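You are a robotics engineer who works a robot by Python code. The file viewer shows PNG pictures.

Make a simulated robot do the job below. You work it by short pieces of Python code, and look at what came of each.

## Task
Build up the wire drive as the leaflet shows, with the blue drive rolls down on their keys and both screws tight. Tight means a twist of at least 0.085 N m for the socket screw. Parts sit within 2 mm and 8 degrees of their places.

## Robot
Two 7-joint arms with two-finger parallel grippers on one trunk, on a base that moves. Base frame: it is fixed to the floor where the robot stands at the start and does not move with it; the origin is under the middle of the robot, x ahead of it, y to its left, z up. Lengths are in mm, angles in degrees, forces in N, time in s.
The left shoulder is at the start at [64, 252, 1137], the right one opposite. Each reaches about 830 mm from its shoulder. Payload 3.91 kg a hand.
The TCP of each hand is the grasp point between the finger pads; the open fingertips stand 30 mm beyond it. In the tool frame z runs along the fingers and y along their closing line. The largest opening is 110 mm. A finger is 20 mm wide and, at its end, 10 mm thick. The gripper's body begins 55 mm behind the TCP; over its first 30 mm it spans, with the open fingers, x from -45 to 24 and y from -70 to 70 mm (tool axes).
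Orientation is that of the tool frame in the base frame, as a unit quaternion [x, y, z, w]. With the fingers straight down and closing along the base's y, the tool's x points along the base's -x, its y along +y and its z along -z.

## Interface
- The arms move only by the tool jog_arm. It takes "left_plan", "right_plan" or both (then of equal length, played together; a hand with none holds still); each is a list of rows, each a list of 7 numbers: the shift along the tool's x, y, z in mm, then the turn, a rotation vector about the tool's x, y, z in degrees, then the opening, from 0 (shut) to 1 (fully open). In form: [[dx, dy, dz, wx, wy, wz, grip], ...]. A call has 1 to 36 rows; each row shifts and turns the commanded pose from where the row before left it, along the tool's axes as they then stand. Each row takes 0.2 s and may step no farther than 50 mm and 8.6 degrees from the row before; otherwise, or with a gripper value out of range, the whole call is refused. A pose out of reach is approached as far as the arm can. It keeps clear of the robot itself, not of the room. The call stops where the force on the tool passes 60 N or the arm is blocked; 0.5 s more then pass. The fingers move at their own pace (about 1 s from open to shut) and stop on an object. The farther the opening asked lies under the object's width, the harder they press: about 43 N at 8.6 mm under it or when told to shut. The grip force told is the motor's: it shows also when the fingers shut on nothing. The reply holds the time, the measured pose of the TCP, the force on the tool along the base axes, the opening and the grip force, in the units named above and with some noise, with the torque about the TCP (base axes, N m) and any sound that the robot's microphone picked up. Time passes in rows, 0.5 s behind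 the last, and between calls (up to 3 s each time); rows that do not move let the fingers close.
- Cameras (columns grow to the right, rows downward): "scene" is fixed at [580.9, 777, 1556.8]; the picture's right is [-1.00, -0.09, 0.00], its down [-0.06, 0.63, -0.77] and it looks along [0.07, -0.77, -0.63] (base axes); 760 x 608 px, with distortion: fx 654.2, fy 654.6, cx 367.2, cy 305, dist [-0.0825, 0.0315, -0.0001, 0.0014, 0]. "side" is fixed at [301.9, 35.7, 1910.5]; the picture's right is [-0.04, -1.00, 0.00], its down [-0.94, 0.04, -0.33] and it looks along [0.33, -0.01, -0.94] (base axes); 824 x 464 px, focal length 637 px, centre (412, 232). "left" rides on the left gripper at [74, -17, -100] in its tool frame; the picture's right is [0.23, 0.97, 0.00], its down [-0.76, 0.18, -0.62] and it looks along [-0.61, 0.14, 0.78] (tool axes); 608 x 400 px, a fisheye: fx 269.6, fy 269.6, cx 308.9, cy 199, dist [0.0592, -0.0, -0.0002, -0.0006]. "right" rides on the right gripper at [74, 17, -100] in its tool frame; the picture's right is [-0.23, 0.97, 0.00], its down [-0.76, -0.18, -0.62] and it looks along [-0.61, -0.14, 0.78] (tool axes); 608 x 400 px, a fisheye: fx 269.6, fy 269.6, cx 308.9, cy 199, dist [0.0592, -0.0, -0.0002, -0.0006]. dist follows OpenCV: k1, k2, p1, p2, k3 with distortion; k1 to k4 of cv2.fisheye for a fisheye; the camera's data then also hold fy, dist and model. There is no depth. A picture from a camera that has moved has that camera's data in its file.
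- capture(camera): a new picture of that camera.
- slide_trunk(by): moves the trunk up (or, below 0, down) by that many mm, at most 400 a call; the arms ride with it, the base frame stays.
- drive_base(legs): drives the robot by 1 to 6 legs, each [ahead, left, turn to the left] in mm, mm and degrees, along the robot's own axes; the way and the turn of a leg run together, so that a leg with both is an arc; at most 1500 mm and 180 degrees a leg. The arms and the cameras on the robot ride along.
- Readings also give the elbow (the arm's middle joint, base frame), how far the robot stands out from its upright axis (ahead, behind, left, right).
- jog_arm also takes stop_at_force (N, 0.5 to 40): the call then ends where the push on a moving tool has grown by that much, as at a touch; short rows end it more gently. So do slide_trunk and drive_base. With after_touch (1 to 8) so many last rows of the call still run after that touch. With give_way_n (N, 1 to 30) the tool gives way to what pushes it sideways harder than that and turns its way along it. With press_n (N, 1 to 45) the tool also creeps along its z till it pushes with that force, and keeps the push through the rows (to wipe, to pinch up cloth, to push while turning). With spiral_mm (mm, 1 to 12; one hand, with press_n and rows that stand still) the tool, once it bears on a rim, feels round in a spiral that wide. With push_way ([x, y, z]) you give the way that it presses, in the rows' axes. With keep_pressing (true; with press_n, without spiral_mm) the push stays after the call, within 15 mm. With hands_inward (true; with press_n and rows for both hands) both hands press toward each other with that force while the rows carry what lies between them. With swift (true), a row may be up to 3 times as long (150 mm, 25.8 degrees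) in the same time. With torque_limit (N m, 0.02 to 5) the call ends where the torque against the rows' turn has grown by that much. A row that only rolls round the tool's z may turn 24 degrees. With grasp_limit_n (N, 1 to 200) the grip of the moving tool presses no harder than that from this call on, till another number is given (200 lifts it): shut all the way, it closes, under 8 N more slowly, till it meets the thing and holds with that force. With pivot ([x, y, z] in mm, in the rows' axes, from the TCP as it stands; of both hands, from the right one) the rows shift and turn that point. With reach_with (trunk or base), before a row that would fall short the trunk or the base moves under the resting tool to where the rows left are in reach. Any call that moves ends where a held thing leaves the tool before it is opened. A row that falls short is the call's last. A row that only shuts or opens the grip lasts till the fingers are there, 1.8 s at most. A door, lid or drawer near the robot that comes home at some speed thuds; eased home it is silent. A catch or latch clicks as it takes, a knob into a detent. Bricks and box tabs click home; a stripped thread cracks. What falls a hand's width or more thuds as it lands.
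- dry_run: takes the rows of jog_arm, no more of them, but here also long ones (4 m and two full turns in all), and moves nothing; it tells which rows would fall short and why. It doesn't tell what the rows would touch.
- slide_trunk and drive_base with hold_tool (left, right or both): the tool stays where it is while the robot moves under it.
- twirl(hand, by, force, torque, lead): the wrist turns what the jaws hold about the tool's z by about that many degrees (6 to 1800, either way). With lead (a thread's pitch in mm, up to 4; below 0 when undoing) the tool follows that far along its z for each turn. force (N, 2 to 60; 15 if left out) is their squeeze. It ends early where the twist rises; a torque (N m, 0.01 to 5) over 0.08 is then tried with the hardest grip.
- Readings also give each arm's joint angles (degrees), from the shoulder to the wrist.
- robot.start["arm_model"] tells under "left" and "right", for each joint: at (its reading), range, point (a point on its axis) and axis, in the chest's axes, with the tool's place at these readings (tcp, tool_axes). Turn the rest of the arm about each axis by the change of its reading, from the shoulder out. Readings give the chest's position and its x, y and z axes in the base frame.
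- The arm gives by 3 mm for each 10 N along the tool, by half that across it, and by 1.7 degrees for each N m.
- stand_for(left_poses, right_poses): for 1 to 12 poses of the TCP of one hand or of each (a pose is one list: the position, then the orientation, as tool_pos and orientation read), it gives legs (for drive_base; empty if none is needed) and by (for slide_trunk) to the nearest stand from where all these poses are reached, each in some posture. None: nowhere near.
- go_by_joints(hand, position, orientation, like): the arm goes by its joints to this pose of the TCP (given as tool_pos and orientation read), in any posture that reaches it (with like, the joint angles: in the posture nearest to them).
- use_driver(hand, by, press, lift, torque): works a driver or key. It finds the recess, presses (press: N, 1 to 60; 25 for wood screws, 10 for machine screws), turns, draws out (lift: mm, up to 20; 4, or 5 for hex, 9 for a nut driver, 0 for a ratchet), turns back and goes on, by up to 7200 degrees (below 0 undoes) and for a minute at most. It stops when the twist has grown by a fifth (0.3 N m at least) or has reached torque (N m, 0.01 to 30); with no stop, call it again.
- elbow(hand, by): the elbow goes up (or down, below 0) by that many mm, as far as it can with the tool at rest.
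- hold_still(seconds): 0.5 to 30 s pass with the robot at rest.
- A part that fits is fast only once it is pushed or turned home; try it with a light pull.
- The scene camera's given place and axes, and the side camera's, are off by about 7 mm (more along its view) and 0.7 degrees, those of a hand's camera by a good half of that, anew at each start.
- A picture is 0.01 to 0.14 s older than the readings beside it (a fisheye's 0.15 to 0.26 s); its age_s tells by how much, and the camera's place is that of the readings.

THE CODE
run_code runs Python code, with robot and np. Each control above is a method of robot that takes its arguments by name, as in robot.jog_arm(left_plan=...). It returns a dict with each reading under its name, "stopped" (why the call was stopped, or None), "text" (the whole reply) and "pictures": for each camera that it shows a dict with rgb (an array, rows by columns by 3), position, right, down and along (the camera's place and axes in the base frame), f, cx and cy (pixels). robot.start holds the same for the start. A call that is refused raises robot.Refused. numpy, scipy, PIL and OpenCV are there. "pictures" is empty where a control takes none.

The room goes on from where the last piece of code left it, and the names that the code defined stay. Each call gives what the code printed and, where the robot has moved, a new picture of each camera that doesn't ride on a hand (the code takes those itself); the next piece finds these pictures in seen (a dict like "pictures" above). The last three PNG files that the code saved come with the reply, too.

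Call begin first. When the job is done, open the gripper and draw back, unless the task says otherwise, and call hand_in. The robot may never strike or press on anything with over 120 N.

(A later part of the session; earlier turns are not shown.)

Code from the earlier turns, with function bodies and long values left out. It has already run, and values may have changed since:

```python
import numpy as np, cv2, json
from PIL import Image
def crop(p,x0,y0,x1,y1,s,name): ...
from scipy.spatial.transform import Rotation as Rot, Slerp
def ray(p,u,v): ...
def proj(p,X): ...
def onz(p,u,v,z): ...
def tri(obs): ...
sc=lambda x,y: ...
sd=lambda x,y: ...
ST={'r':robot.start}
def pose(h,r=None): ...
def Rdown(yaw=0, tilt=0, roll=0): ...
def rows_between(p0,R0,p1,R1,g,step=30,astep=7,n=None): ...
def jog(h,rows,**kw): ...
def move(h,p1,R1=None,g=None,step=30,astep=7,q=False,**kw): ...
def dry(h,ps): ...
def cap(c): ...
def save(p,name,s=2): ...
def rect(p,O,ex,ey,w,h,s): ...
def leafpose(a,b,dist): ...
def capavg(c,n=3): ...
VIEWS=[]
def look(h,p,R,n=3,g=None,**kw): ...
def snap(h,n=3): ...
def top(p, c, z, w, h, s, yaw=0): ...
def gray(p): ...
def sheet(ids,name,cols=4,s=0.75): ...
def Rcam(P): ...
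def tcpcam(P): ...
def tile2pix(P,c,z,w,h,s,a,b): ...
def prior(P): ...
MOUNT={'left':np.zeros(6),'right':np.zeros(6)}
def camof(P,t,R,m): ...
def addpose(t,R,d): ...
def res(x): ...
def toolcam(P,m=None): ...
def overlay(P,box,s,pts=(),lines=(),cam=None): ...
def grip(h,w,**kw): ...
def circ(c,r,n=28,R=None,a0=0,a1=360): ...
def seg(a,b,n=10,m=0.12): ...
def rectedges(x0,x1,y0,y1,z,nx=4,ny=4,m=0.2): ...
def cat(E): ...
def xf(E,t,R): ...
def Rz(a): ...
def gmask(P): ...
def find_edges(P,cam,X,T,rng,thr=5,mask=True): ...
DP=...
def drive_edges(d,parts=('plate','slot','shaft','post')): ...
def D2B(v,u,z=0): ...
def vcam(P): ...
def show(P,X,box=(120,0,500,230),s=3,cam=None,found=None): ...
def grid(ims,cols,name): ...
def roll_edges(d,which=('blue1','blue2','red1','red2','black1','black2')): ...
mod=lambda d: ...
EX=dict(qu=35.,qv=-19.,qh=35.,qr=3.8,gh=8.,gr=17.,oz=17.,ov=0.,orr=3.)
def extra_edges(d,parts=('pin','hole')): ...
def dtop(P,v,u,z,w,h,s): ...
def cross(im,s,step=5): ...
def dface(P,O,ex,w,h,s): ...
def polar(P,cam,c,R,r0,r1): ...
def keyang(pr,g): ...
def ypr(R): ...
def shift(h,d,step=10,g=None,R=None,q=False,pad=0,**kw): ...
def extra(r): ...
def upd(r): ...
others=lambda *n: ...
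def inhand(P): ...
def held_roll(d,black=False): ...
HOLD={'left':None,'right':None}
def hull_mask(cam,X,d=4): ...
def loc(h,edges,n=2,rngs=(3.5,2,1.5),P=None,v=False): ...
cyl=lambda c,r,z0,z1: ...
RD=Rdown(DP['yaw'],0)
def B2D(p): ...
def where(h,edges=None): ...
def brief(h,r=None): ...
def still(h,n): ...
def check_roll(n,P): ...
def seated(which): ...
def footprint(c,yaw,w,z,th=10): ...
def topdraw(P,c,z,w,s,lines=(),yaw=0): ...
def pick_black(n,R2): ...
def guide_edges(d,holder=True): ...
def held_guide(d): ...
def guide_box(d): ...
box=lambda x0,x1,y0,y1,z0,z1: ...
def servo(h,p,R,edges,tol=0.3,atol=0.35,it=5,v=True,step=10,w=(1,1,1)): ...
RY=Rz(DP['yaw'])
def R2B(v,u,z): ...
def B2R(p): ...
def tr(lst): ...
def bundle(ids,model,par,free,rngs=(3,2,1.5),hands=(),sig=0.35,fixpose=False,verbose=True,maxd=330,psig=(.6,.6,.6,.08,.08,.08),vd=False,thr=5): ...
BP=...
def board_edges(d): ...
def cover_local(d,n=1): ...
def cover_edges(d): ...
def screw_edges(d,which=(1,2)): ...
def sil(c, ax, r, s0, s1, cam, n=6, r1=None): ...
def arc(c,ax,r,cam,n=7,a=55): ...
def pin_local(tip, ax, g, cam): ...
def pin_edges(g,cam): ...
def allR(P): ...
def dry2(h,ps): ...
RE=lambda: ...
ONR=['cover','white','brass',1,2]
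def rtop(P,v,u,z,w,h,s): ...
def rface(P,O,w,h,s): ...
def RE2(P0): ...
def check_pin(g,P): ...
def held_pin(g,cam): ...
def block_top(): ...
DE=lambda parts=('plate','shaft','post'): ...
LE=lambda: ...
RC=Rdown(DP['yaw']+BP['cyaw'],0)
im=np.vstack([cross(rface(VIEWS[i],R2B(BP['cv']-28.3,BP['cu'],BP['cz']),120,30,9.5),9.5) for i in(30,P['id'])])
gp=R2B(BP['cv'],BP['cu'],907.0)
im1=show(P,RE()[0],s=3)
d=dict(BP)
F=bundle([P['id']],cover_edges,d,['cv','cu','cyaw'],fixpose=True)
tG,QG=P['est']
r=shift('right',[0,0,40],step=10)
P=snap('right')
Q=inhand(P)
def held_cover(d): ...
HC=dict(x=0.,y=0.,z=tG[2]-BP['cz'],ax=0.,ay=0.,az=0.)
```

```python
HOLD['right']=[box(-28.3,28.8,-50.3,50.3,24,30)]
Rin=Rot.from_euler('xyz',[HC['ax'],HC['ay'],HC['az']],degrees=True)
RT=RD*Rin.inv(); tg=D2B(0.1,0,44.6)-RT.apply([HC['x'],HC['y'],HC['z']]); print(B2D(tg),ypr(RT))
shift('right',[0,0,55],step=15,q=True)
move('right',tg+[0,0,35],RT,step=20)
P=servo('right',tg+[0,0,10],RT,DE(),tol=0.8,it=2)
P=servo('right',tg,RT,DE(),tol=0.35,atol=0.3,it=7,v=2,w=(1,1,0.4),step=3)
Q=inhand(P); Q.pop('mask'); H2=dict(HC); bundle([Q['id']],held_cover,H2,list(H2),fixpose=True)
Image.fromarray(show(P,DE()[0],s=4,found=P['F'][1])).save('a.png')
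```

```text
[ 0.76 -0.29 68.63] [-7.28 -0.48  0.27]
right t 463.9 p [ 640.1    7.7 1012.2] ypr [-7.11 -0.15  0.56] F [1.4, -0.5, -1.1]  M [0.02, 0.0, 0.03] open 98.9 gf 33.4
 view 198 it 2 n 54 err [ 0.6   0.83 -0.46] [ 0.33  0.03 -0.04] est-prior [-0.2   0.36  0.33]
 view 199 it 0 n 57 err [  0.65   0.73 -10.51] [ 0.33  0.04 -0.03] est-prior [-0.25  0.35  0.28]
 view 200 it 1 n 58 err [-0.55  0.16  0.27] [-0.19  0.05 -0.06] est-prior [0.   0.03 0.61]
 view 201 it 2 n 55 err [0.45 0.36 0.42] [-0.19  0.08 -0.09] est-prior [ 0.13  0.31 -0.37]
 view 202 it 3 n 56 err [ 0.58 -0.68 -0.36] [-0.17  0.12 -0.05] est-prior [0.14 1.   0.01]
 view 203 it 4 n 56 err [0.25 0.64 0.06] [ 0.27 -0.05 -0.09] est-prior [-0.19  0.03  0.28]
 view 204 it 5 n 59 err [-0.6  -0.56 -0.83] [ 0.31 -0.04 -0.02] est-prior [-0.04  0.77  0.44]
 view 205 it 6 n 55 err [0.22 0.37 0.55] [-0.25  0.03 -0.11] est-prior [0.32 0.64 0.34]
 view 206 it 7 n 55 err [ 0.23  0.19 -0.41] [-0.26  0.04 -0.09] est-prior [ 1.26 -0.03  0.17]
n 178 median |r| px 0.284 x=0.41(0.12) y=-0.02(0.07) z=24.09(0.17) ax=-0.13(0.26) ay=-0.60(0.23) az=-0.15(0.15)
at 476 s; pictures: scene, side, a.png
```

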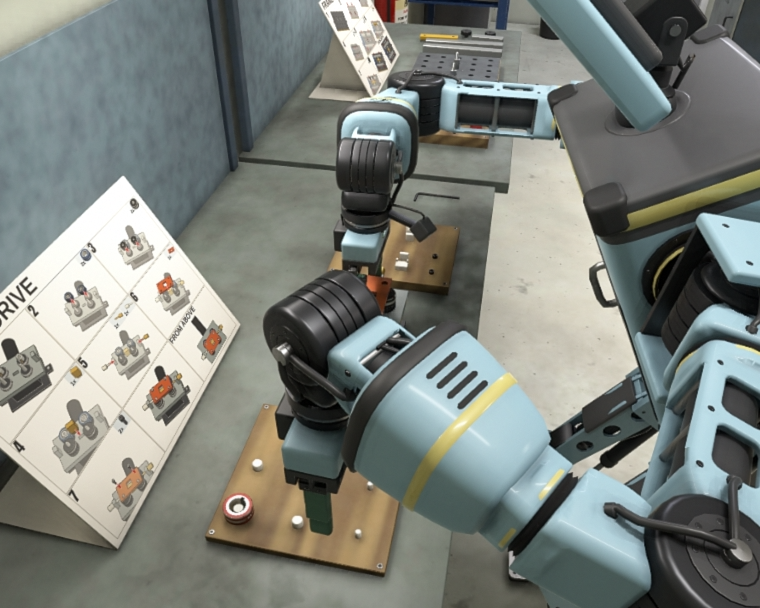

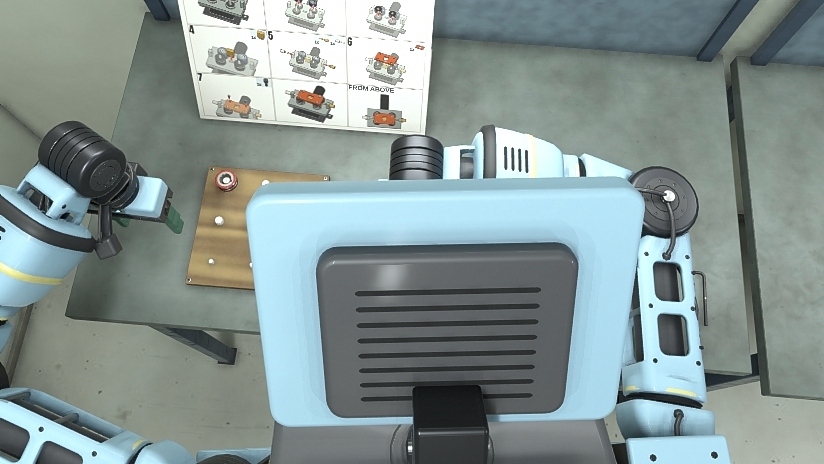

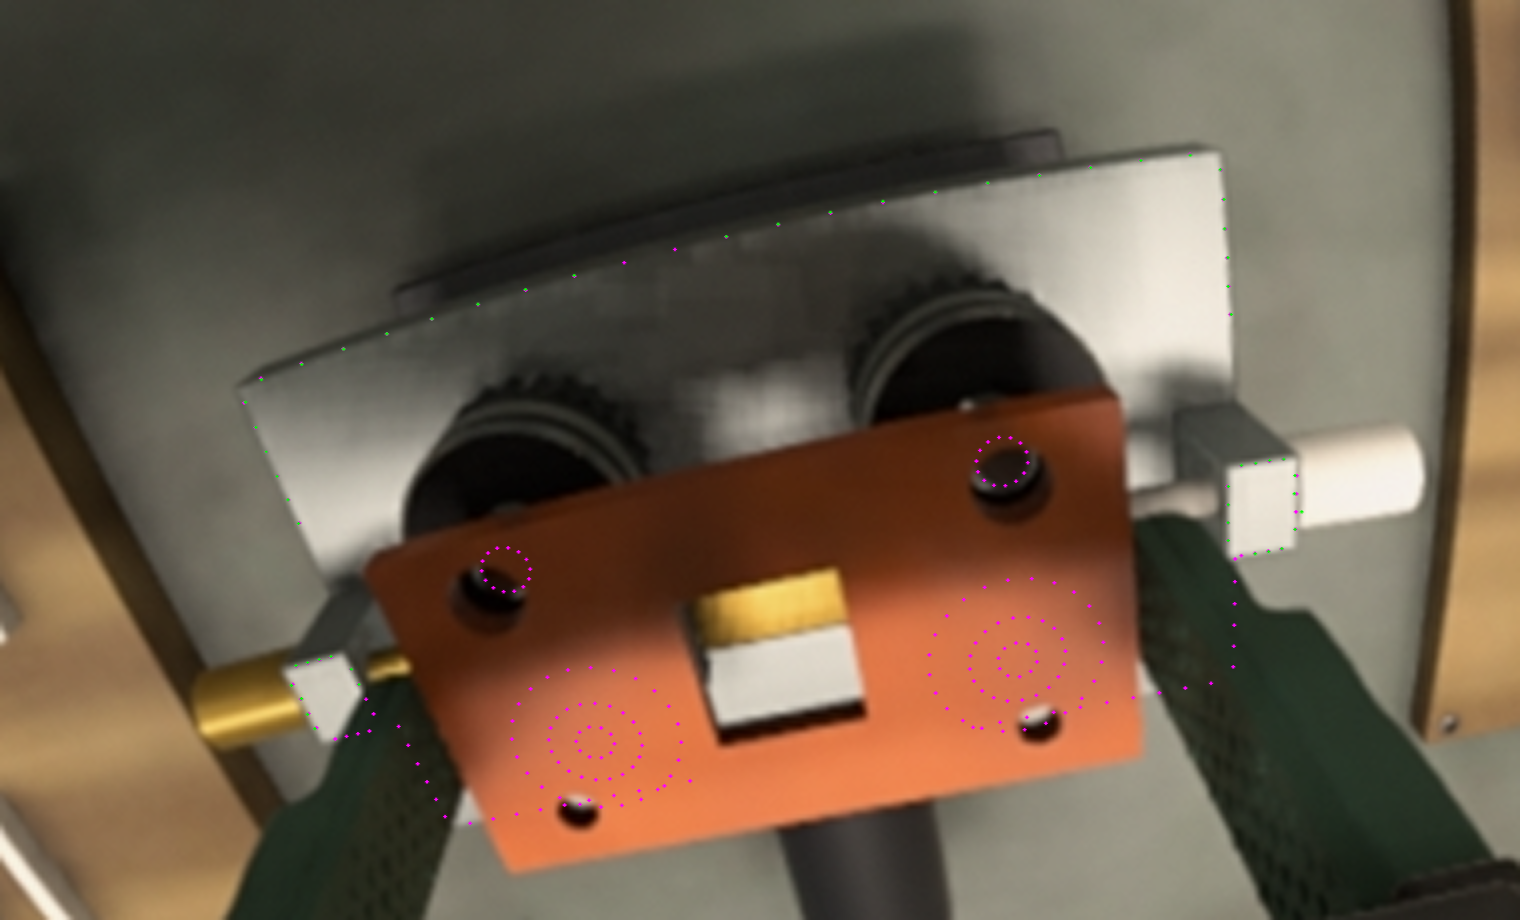

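```python
r=shift('right',[0,0,-15],step=0.75,stop_at_force=5); P=where('right')
Q=inhand(P); Q.pop('mask'); H2=dict(HC); bundle([Q['id']],held_cover,H2,list(H2),fixpose=True)
print('cover top in drive',B2D(P['est'][0]+P['est'][1].apply([H2['x'],H2['y'],H2['z']])))
Image.fromarray(show(P,None,s=4)).save('a.png')
```

```text
>> 480.6 ["stopped in row 20 (right hand): the force on the tool changed by as much as was asked; the commanded pose now lies on the row's line, as far along as the tool got"]
right t 480.6 p [641.6   7.4 966.9] ypr [-7.22 -0.34 -0.02] F [-0.2, -0.8, 0.3]  M [-0.04, -0.04, 0.02] open 98.9 gf 33.3
  view 208 n 58 TCP in drive [ 1.07  0.04 57.4 ] ypr [ 0.13 -0.36 -0.02] meanF [0.67, 0.4, 0.62] M [-0.05, -0.04, -0.01]
n 156 median |r| px 0.196 x=0.30(0.13) y=0.10(0.09) z=24.27(0.20) ax=0.13(0.29) ay=-0.66(0.25) az=0.03(0.17)
cover top in drive [ 0.61  0.13 33.13]
at 481 s; pictures: scene, side, a.png
```

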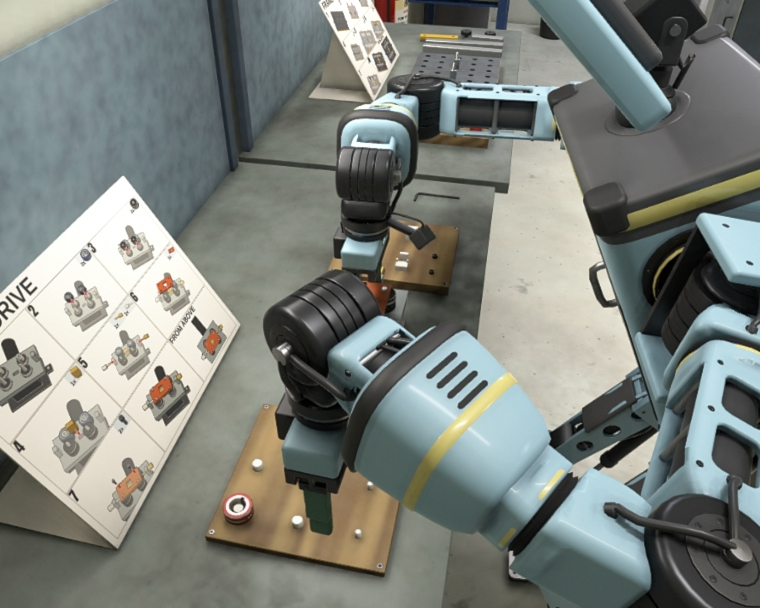

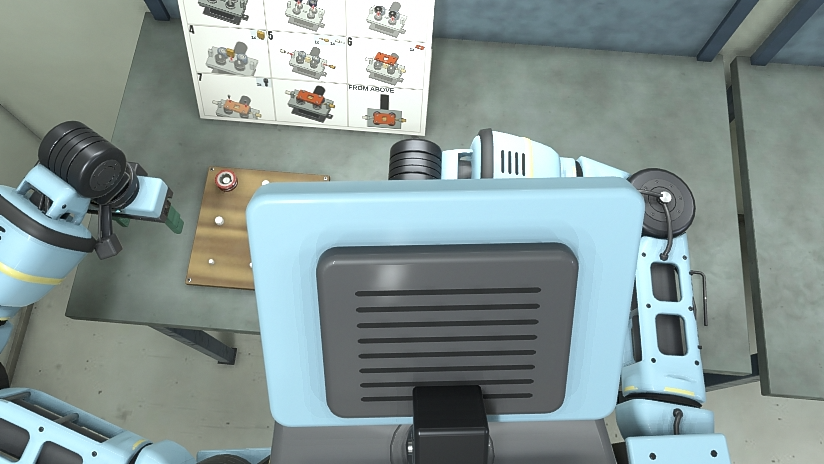

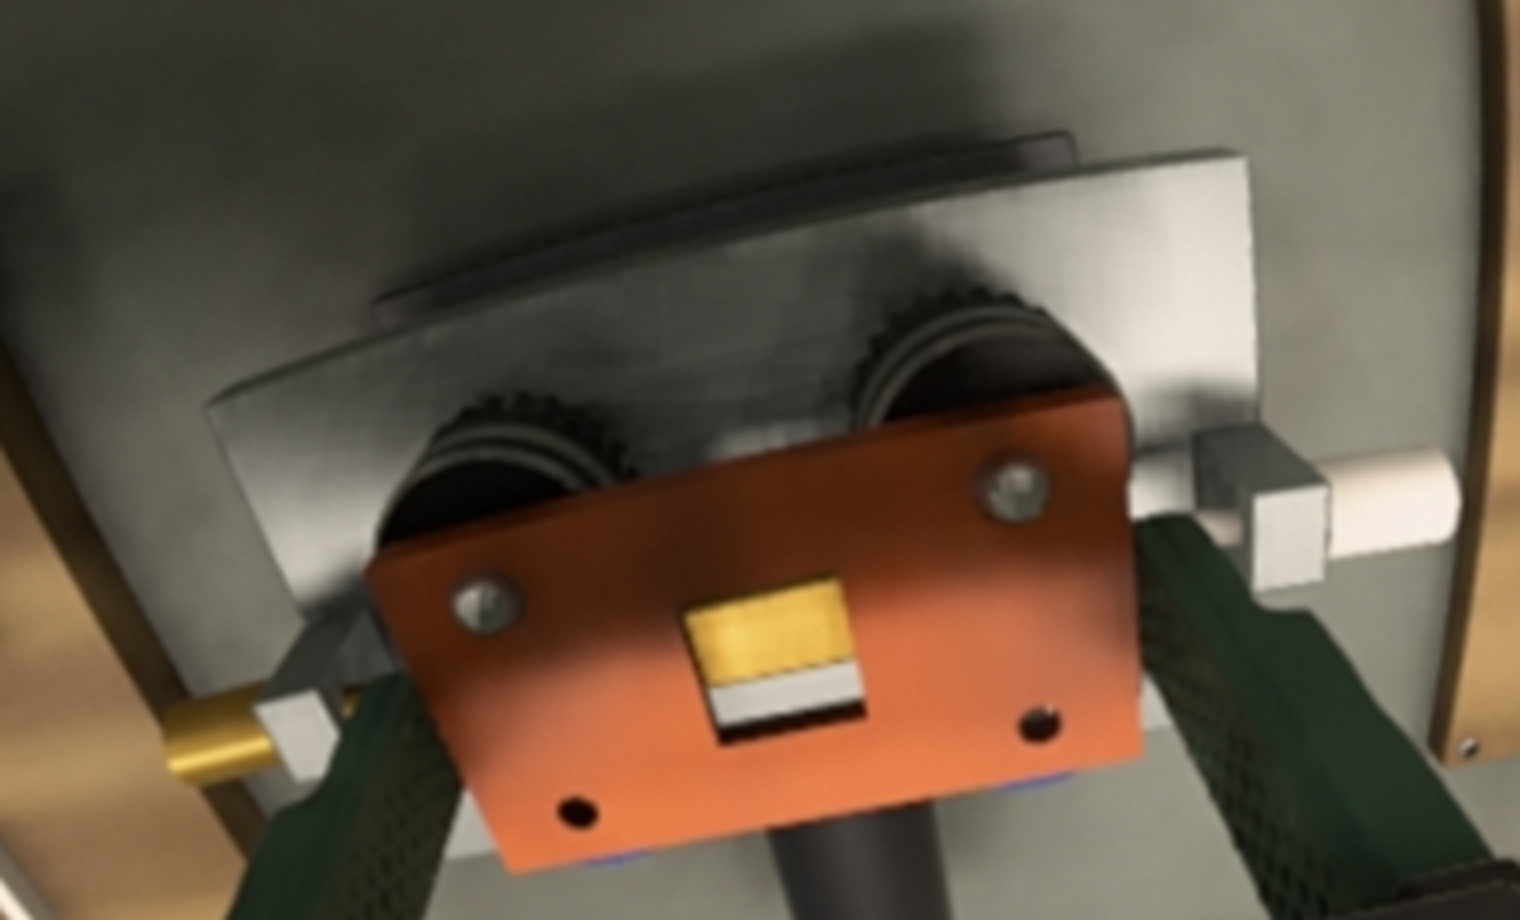

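```python
r=jog('right',still('right',6),press_n=8); brief('right')
grip('right',108); HOLD['right']=None
shift('right',[0,0,25],step=5,q=True)
CV=dict(v=0.1,u=0.,z=32.8,ax=0.,ay=0.,az=0.)
def cov_on(d,n=1): return xf(cover_local(BP,n),D2B(d['v'],d['u'],d['z']),RY*Rot.from_euler('xyz',[d['ax'],d['ay'],d['az']],degrees=True))
def DE0():
    a,b=DP['a'],DP['b']
    E=[seg((-b,-a,0),(-b,a,0),24,0.03)]+[seg((t*20,s*a,0),(t*b,s*a,0),6,0.1) for s in(1,-1) for t in (1,-1)]+[seg((b,s*62,0),(b,s*a,0),4,0.1) for s in(1,-1)]
    return cat([xf(cat(E),D2B(0,0),RY),drive_edges(DP,('post',)),extra_edges(EX,('pin',))])
vid=[]
for p,yaw,tilt in [(D2B(5,0,85),0,0),(D2B(70,35,85),0,-6),(D2B(70,-35,85),0,-6),(D2B(-15,0,85),0,22),(D2B(20,-20,85),-60,0)]:
    move('right',p,Rdown(DP['yaw']+yaw,tilt),step=20,q=True); P=where('right',DE0()); vid.append(P['id'])
bundle(vid,lambda d:cat([cov_on(d),DE0()]),CV,list(CV))
grid([cross(dtop(VIEWS[i],19,u,CV['z'],30,30,12),12) for u in(35,-35) for i in vid[:4]],4,'a.png')
Image.fromarray(show(VIEWS[vid[3]],None,s=4)).save('b.png')
```

```text
right t 482.6 p [639.3   8.8 967.6] ypr [-7.23 -0.44 -0.37] F [0.2, -0.9, 8.8] [0.17, -0.17, 6.12] M [-0.36, -0.09, -0.03] open 98.9 gf 33.6
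  view 210 n 109 TCP in drive [ 4.97  0.54 85.49] ypr [ 0.19 -0.31 -0.32] meanF [-0.21, -0.39, -0.05] M [-0.01, 0.0, 0.01]
  view 211 n 89 TCP in drive [68.66 33.9  86.65] ypr [ 0.18 -5.69  0.22] meanF [0.06, 0.07, -0.19] M [0.0, 0.0, 0.02]
  view 212 n 59 TCP in drive [ 71.05 -33.88  84.24] ypr [ 0.07 -6.08  0.12] meanF [0.22, -0.22, 0.06] M [0.01, 0.01, -0.02]
  view 213 n 113 TCP in drive [-15.    -0.13  85.59] ypr [-0.23 21.93  0.17] meanF [0.0, 0.03, -0.32] M [0.0, 0.02, 0.02]
  view 214 n 82 TCP in drive [ 20.59 -19.46  85.5 ] ypr [-59.85   0.16   0.2 ] meanF [-0.28, 0.09, 0.41] M [-0.01, 0.01, -0.02]
n 897 median |r| px 0.231 v=0.01(0.06) u=0.59(0.06) z=32.74(0.11) ax=-0.15(0.15) ay=-1.51(0.19) az=0.25(0.08)
pose dev std [0.34 0.31 0.36 0.01 0.02 0.01]
at 495 s; pictures: scene, side, a.png, b.png
```

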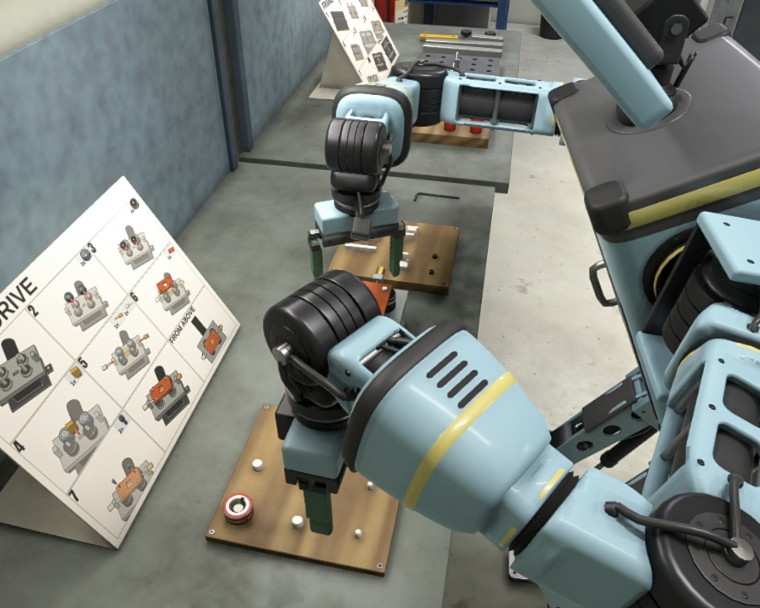

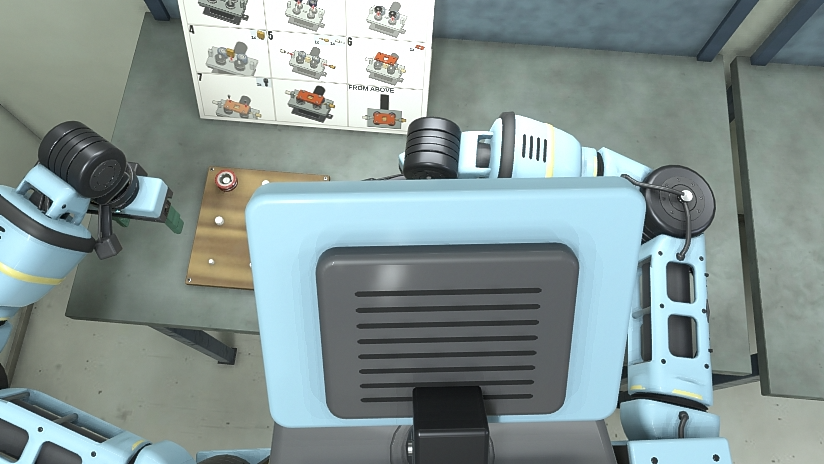

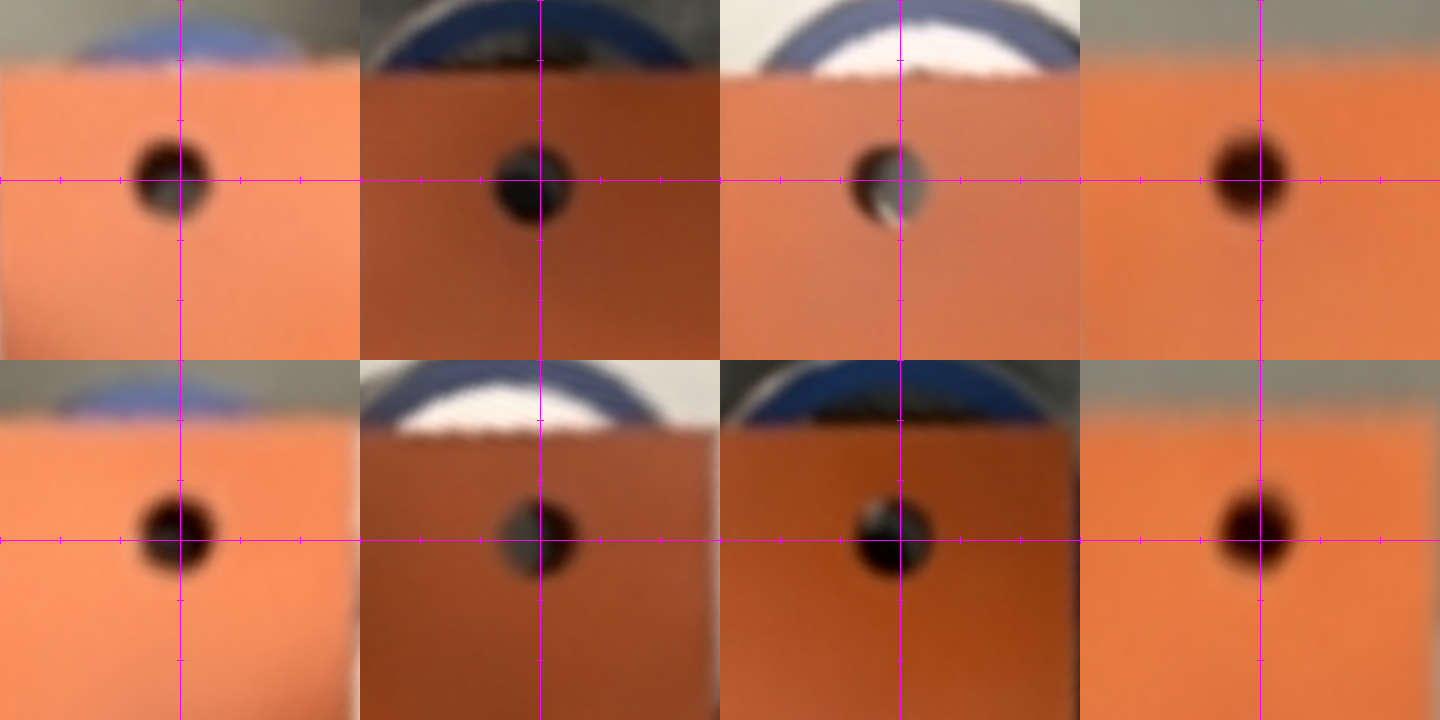

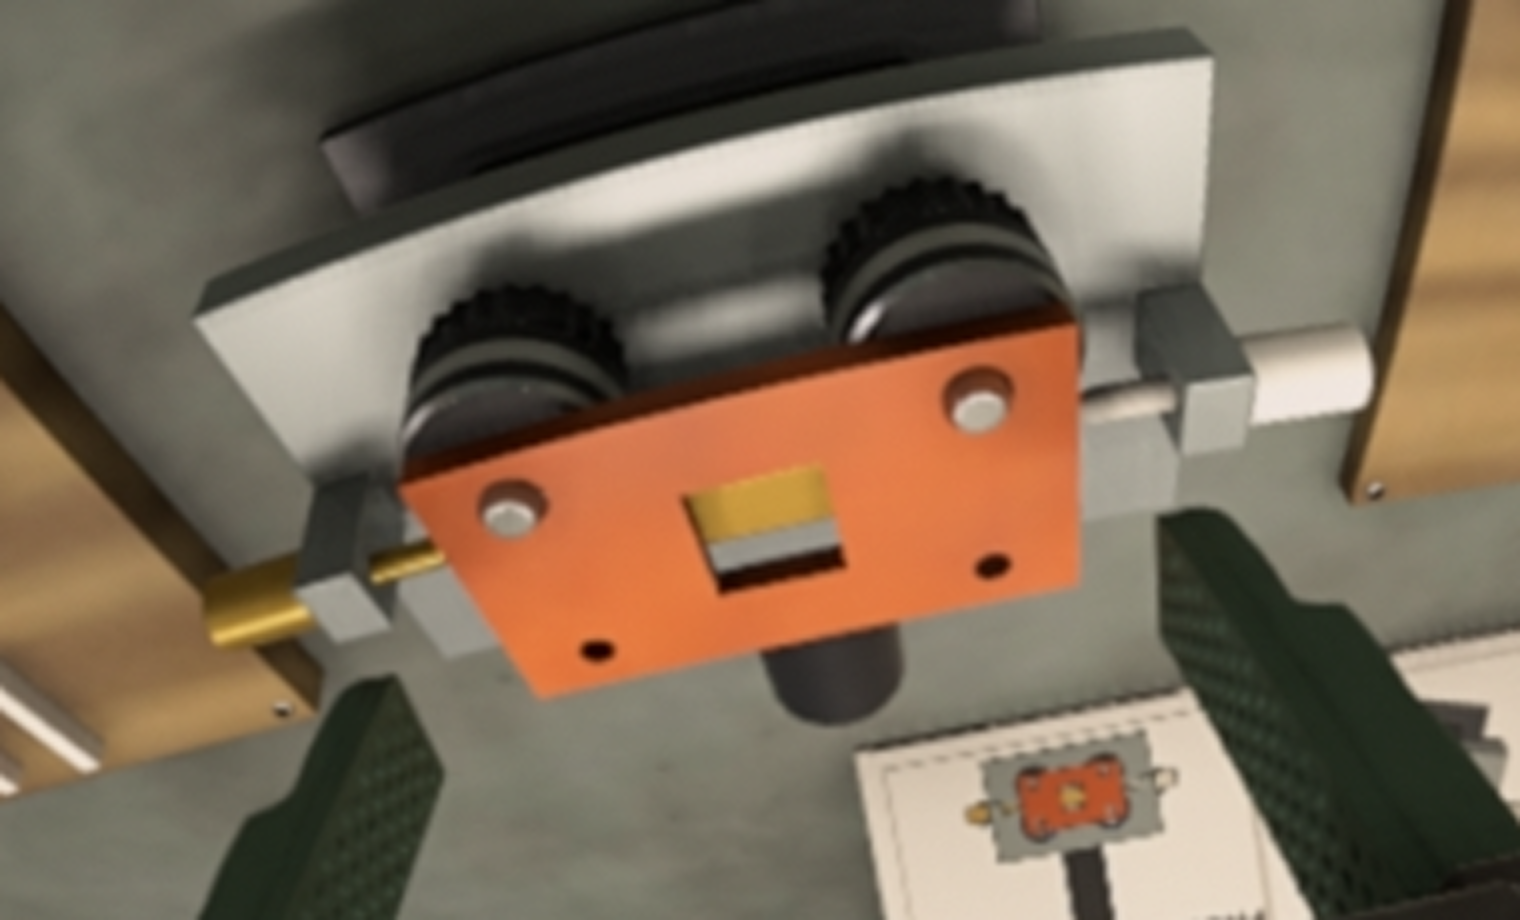

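```python
shift('right',[0,0,25],step=20,q=True)
move('right',R2B(-50,35,1010),RD,g=60/110,q=True)
sid=[]
for p,yaw,tilt in [(R2B(-20,45,925),0,0),(R2B(-60,35,915),0,8),(R2B(-78,35,915),-45,5),(R2B(-78,25,915),-90,10),(R2B(-78,-10,920),-90,0)]:
    move('right',p,Rdown(DP['yaw']+yaw,tilt),step=20,q=True); P=loc('right',RE()); sid.append(P['id']); print(P['id'],P['nf'],P['est'][0]-p)
def zoom(P,X,w=20,s=9):
    u,v=np.round(proj(vcam(P),X)).astype(int); M=np.float32([[s,0,-(u-w)*s],[0,s,-(v-w)*s]]); return cv2.warpAffine(np.clip((P['rgb']/255.)**0.6*255,0,255).astype(np.uint8),M,(2*w*s,2*w*s),flags=cv2.INTER_CUBIC)
grid([zoom(VIEWS[i],R2B(BP[f's{k}v'],BP[f's{k}u'],872),18,9) for k in(1,2) for i in sid],5,'a.png')
```

```text
215 31 [-1.73 -0.55 -0.48]
216 40 [1.04 0.62 1.67]
217 42 [-2.08  0.24 -2.37]
218 25 [ 0.31  1.49 -1.89]
219 27 [ 0.39 -1.96 -0.61]
at 508 s; pictures: scene, side, a.png
```

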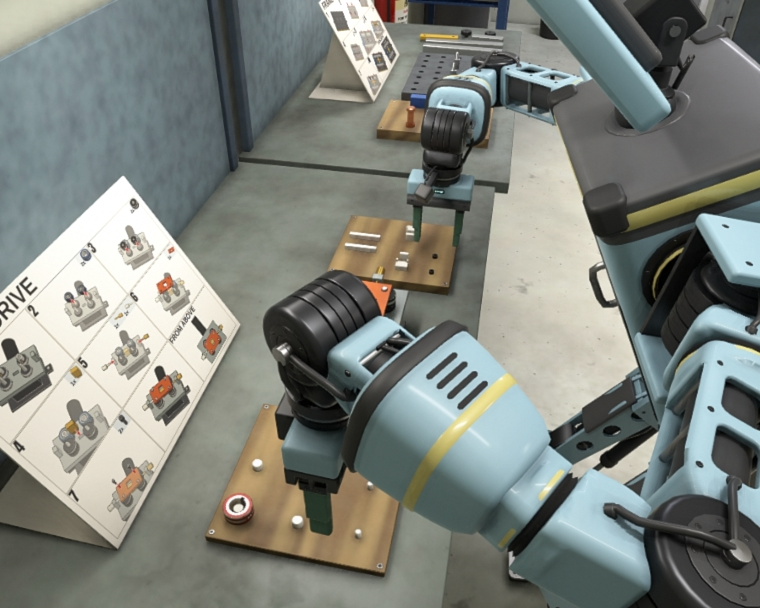

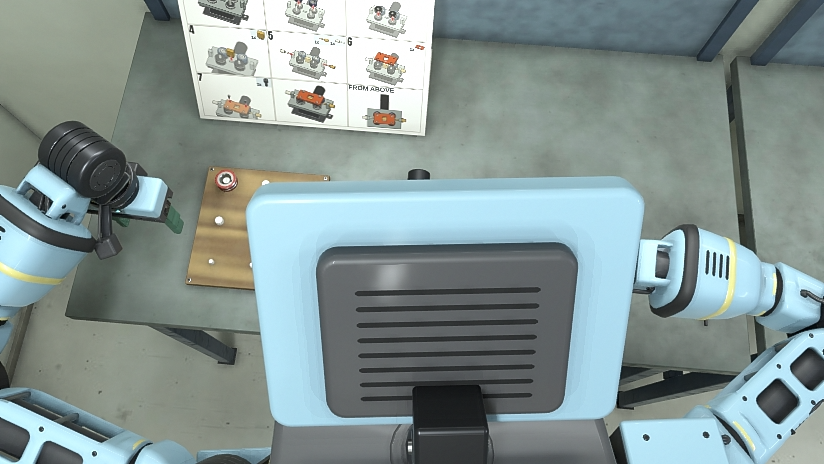

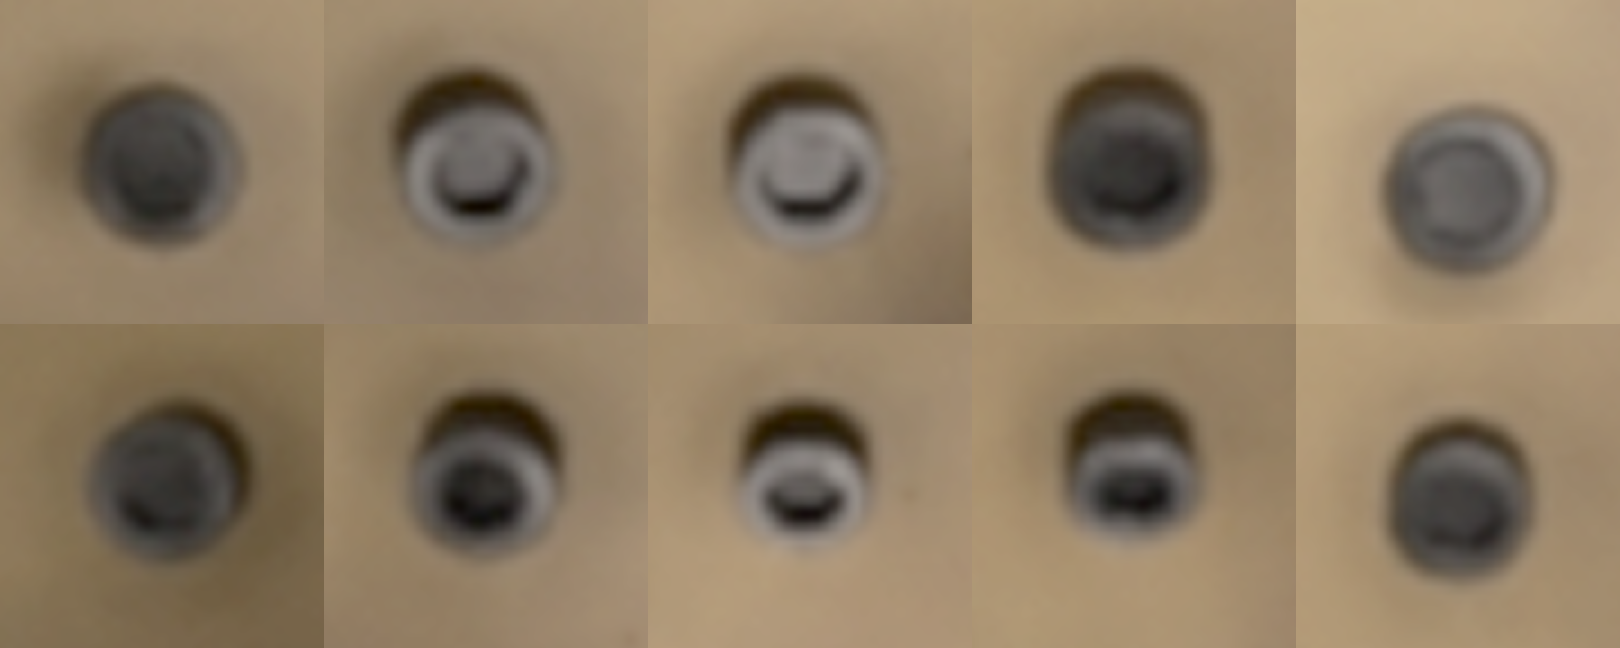

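```python
def head_sil(c,r,h,cam,up=np.array([0,0,1.]),n=9):
    w=cam-c; w=w-(w@up)*up; w/=np.linalg.norm(w); t=np.cross(up,w); al=np.radians(np.linspace(-80,80,n))[:,None]
    d=w*np.cos(al)+t*np.sin(al); T=-w*np.sin(al)+t*np.cos(al)
    return cat([(c+r*d,T),(c+up*h-(r-0.15)*d,T)])
BP.update(sh=6.,shr=5.,sz=867.6)
def screws_vd(d,cam,which=(1,2)): return cat([head_sil(R2B(d[f's{i}v'],d[f's{i}u'],d['sz']),d['shr'],d['sh'],cam) for i in which])
F=bundle(sid+[23,24,25,26,27,28,30,141,143,169,171],lambda d,c:cat([screws_vd(d,c),board_edges(d)]),BP,['s1v','s1u','s2v','s2u','sz','shr','sh'],vd=True,rngs=(2.5,1.5,1.5))
def SE(which):
    c=camof(dict(hand='right'),*pose('right'),MOUNT['right'])['position']
    return cat([board_edges(BP),screws_vd(BP,c,which)]) if which else board_edges(BP)
grid([show(VIEWS[i],SE((1,2))[0] if False else screws_vd(BP,vcam(VIEWS[i])['position'])[0],s=4,box=(200,0,420,200)) for i in sid[1:]],2,'a.png')
```

```text
n 1072 median |r| px 0.194 s1v=-78.66(0.07) s1u=59.71(0.07) s2v=-78.64(0.06) s2u=9.70(0.07) sz=868.42(0.18) shr=4.91(0.04) sh=4.71(0.26)
pose dev std [0.42 0.54 0.37 0.01 0.02 0.03]
at 508 s; pictures: a.png
```

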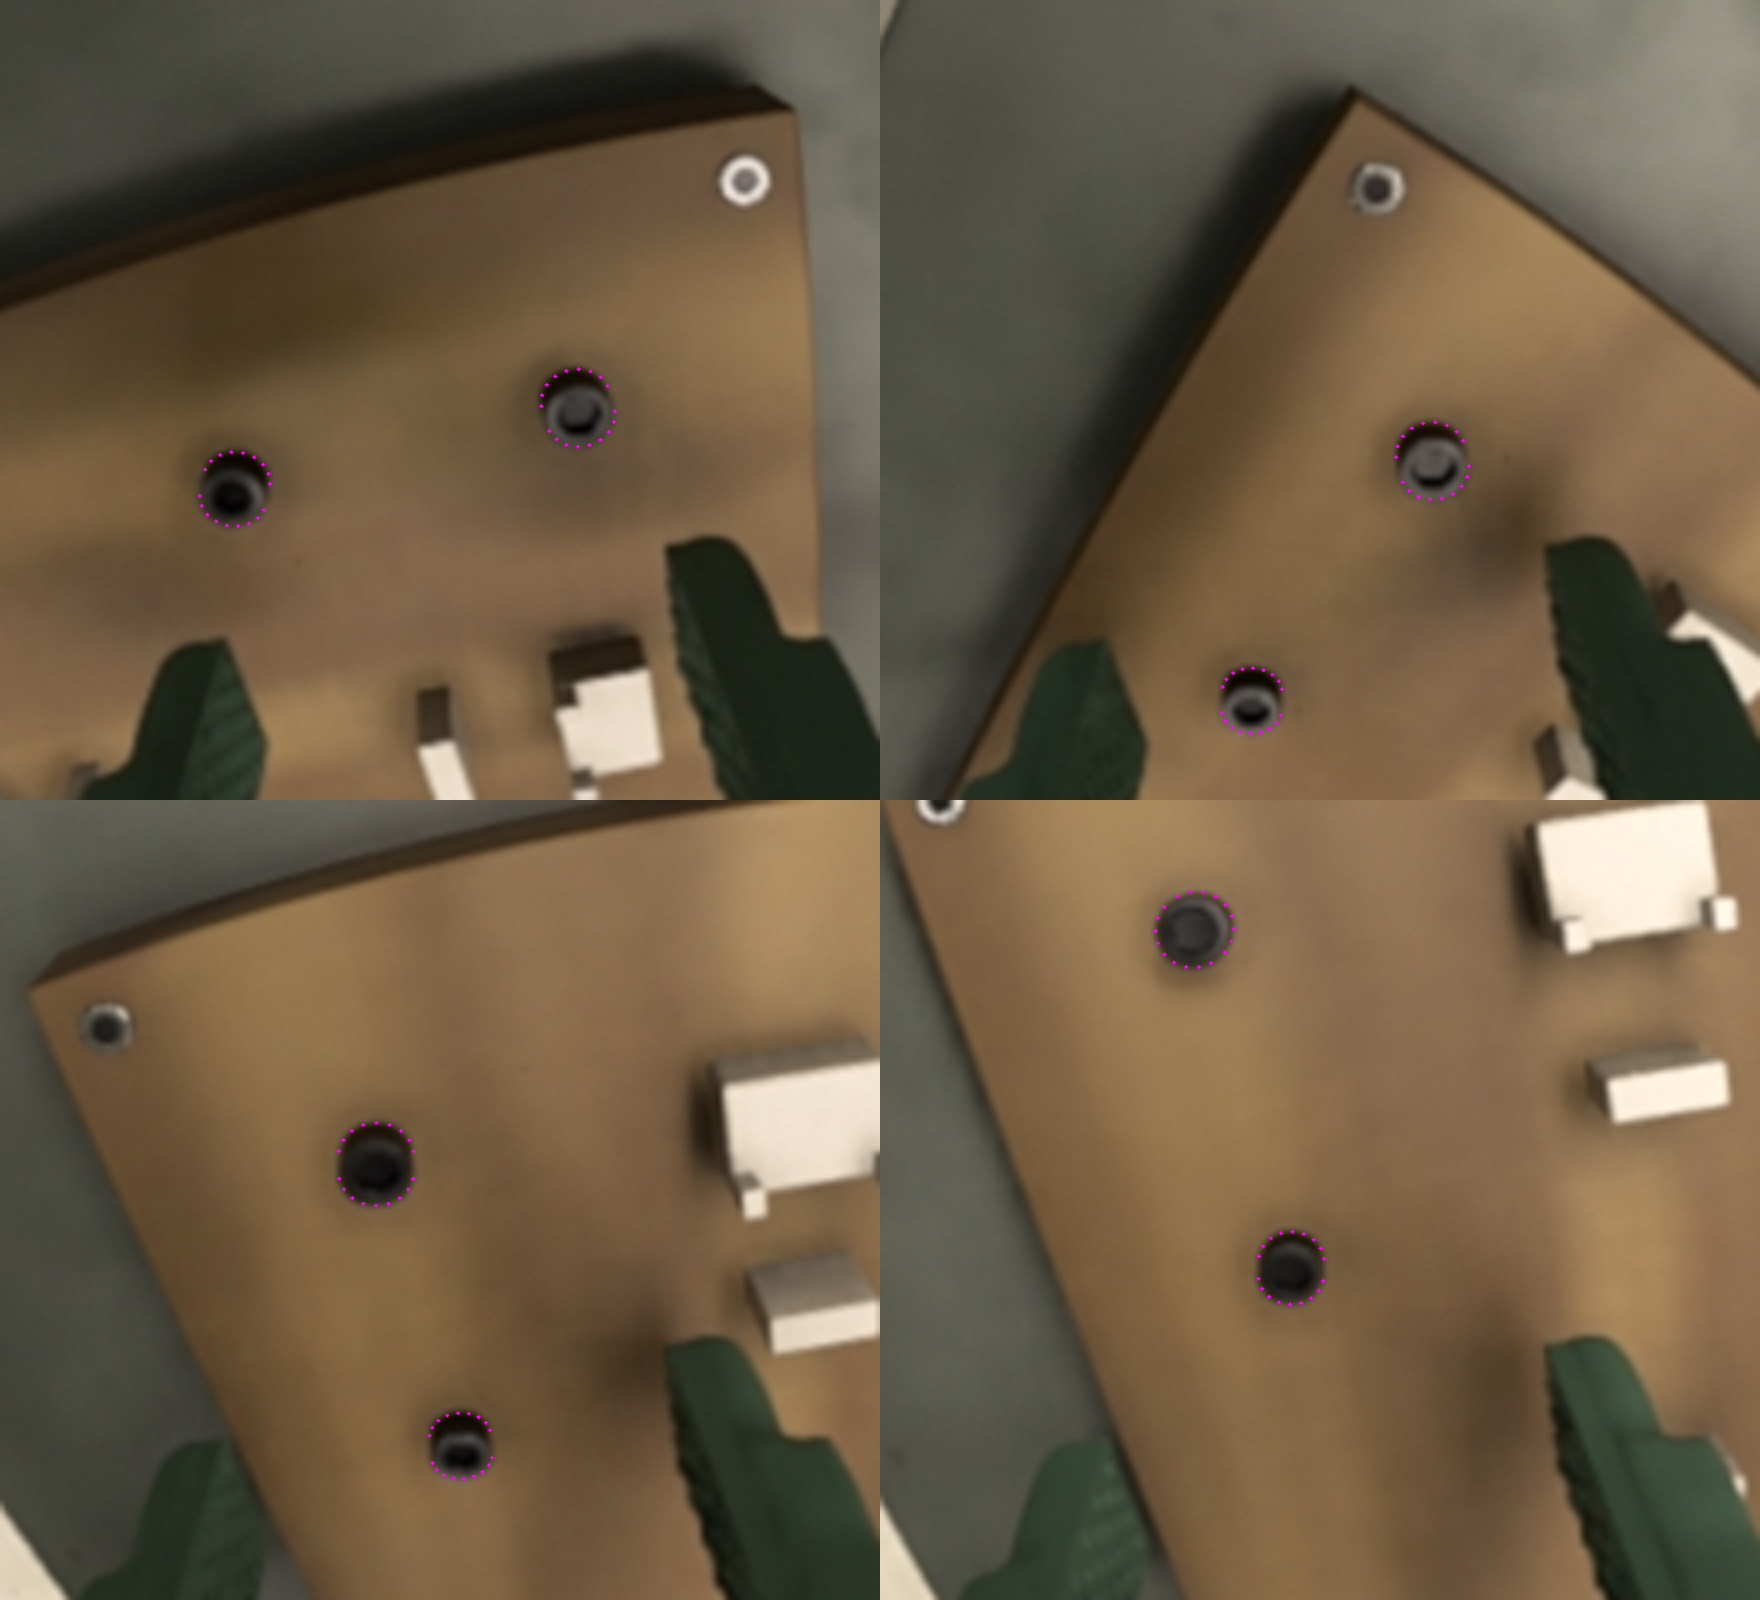

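```python
def pre_screw(k,which):
    c=R2B(BP[f's{k}v'],BP[f's{k}u'],0)
    move('right',c+[0,0,935],RD,g=20/110,step=15,q=True)
    move('right',c+[0,0,912],RD,step=10,q=True)
    P=servo('right',c+[0,0,908],RD,SE(which),tol=0.7,it=3)
    P=servo('right',c+[0,0,901],RD,SE(which),tol=0.35,atol=0.3,it=6,w=(1,1,0.4),step=3)
    d=dict(BP); F=bundle([P['id']],lambda d,cam:screws_vd(d,cam,(k,)),d,[f's{k}v',f's{k}u'],vd=True,fixpose=True,rngs=(2,1.5))
    assert len(F[0][0])>9 and abs(d[f's{k}v']-BP[f's{k}v'])+abs(d[f's{k}u']-BP[f's{k}u'])<0.8
    r=shift('right',[0,0,-6],step=0.3,stop_at_force=2.5)
    P=loc('right',SE(which)); print('touch',B2R(P['est'][0]),ypr(P['est'][1]),ST['r']['right_mean force'])
    return P
P=pre_screw(1,(1,2))
Image.fromarray(show(P,SE((1,2))[0],s=5,box=(200,20,440,200))).save('a.png')
```

```text
view 221 it 1 n 62 err [ 0.15 -0.48 -0.66] [-0.28 -0.08  0.11] est-prior [-0.18  0.22 -0.3 ]
 view 224 it 2 n 66 err [ 0.32  0.22 -0.09] [0.05 0.07 0.12] est-prior [-0.98  0.61 -1.08]
n 16 median |r| px 0.217 s1v=-78.50(0.18) s1u=59.63(0.18)
   >> 519.8 ["stopped in row 13 (right hand): the force on the tool changed by as much as was asked; the commanded pose now lies on the row's line, as far along as the tool got"]
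right t 519.8 p [ 540.  -176.7  898.6] ypr [-7.45  0.11  0.01] F [0.1, -0.4, 0.6]  M [0.04, -0.01, -0.01] open 20.2 gf 0.7
touch [-78.69  59.18 897.2 ] [-7.33  0.14  0.01] [0.03, -0.01, 0.4]
at 520 s; pictures: scene, side, a.png
```

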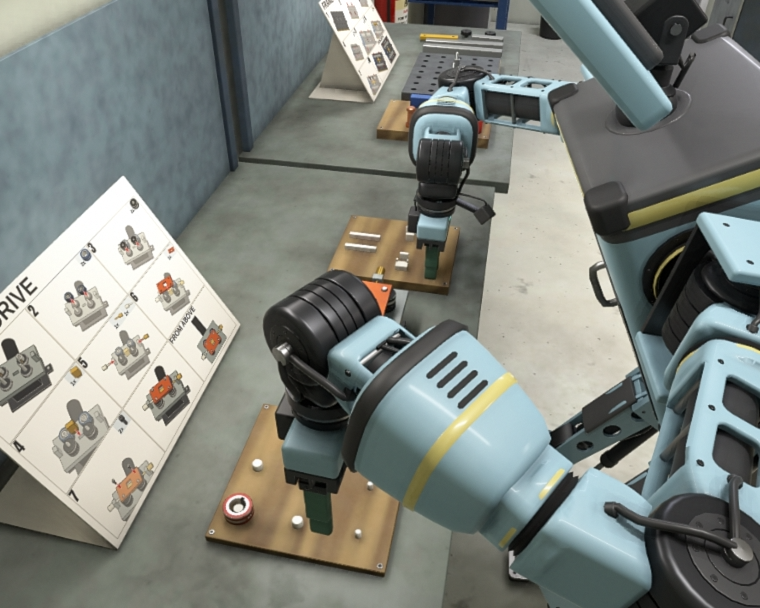

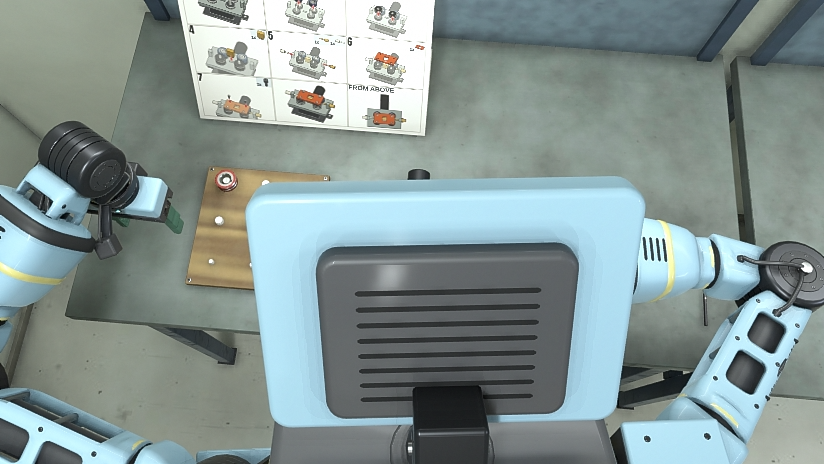

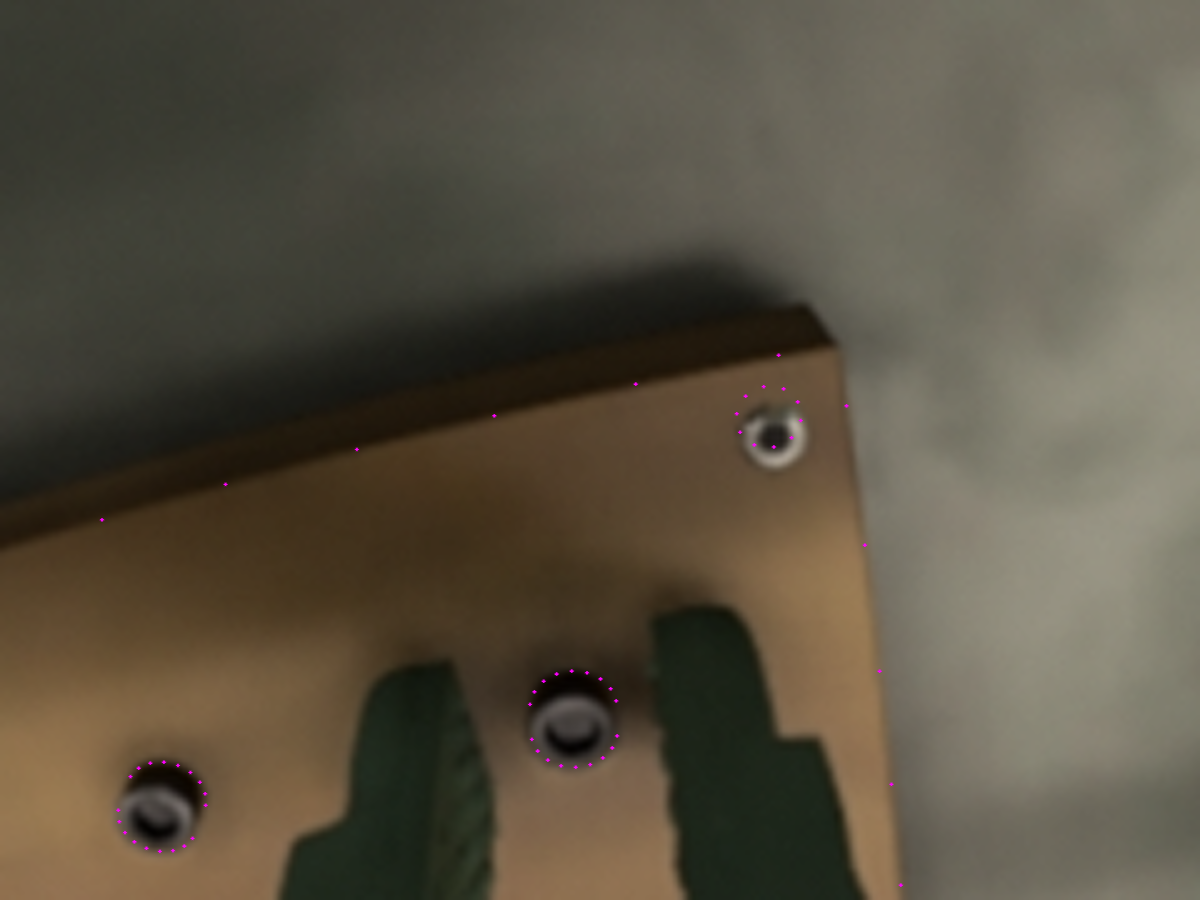

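```python
BP['sv_']=102.
def take_screw(which_left):
    shift('right',[0,0,0.6],q=True)
    P=loc('right',SE((1,2) if len(which_left) else (2,))); print('before grip',B2R(P['est'][0]),ST['r']['right_mean force'])
    grip('right',0,grasp_limit_n=25); brief('right')
    P=loc('right',SE(which_left)); tG=P['est'][0]; print('grip pose',B2R(tG),ypr(P['est'][1]),ST['r']['right_mean force'])
    r=shift('right',[0,0,22],step=1.5,stop_at_force=8)
    r=shift('right',[0,0,30],step=10)
    P2=snap('right'); return tG,P,inhand(P2)
tG,PG,Q=take_screw((2,))
def gam(im): return np.clip((im/255.)**0.65*255,0,255).astype(np.uint8)
Image.fromarray(gam(np.hstack([show(PG,None,s=9,box=(270,110,360,200)),show(Q,np.array([[0,0,24.5],[0,0,30.5],[0,0,42.5],[0,0,46.5]]),s=9,box=(270,110,360,200))]))).save('a.png')
```

```text
before grip [-78.41  59.08 897.77] [-0.02, -0.19, 0.03]
right t 522.7 p [ 540.7 -176.8  898.4] ypr [-7.45  0.11  0.01] F [-0.9, -0.5, 0.9] [0.32, 0.18, 0.05] M [0.03, 0.0, -0.04] open 8.8 gf 25.2
grip pose [-78.45  59.06 897.88] [-7.41  0.13  0.03] [-0.01, 0.29, 0.17]
right t 526.7 p [ 537.8 -176.6  922. ] ypr [-7.45  0.11  0.01] F [-0.2, 0.1, 0.2]  M [-0.01, 0.01, 0.01] open 8.8 gf 25.3
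right t 527.7 p [ 538.8 -175.7  951.7] ypr [-7.45  0.11  0.12] F [0.6, -0.4, 0.9]  M [0.01, 0.0, 0.0] open 8.8 gf 25.8
at 528 s; pictures: scene, side, a.png
```

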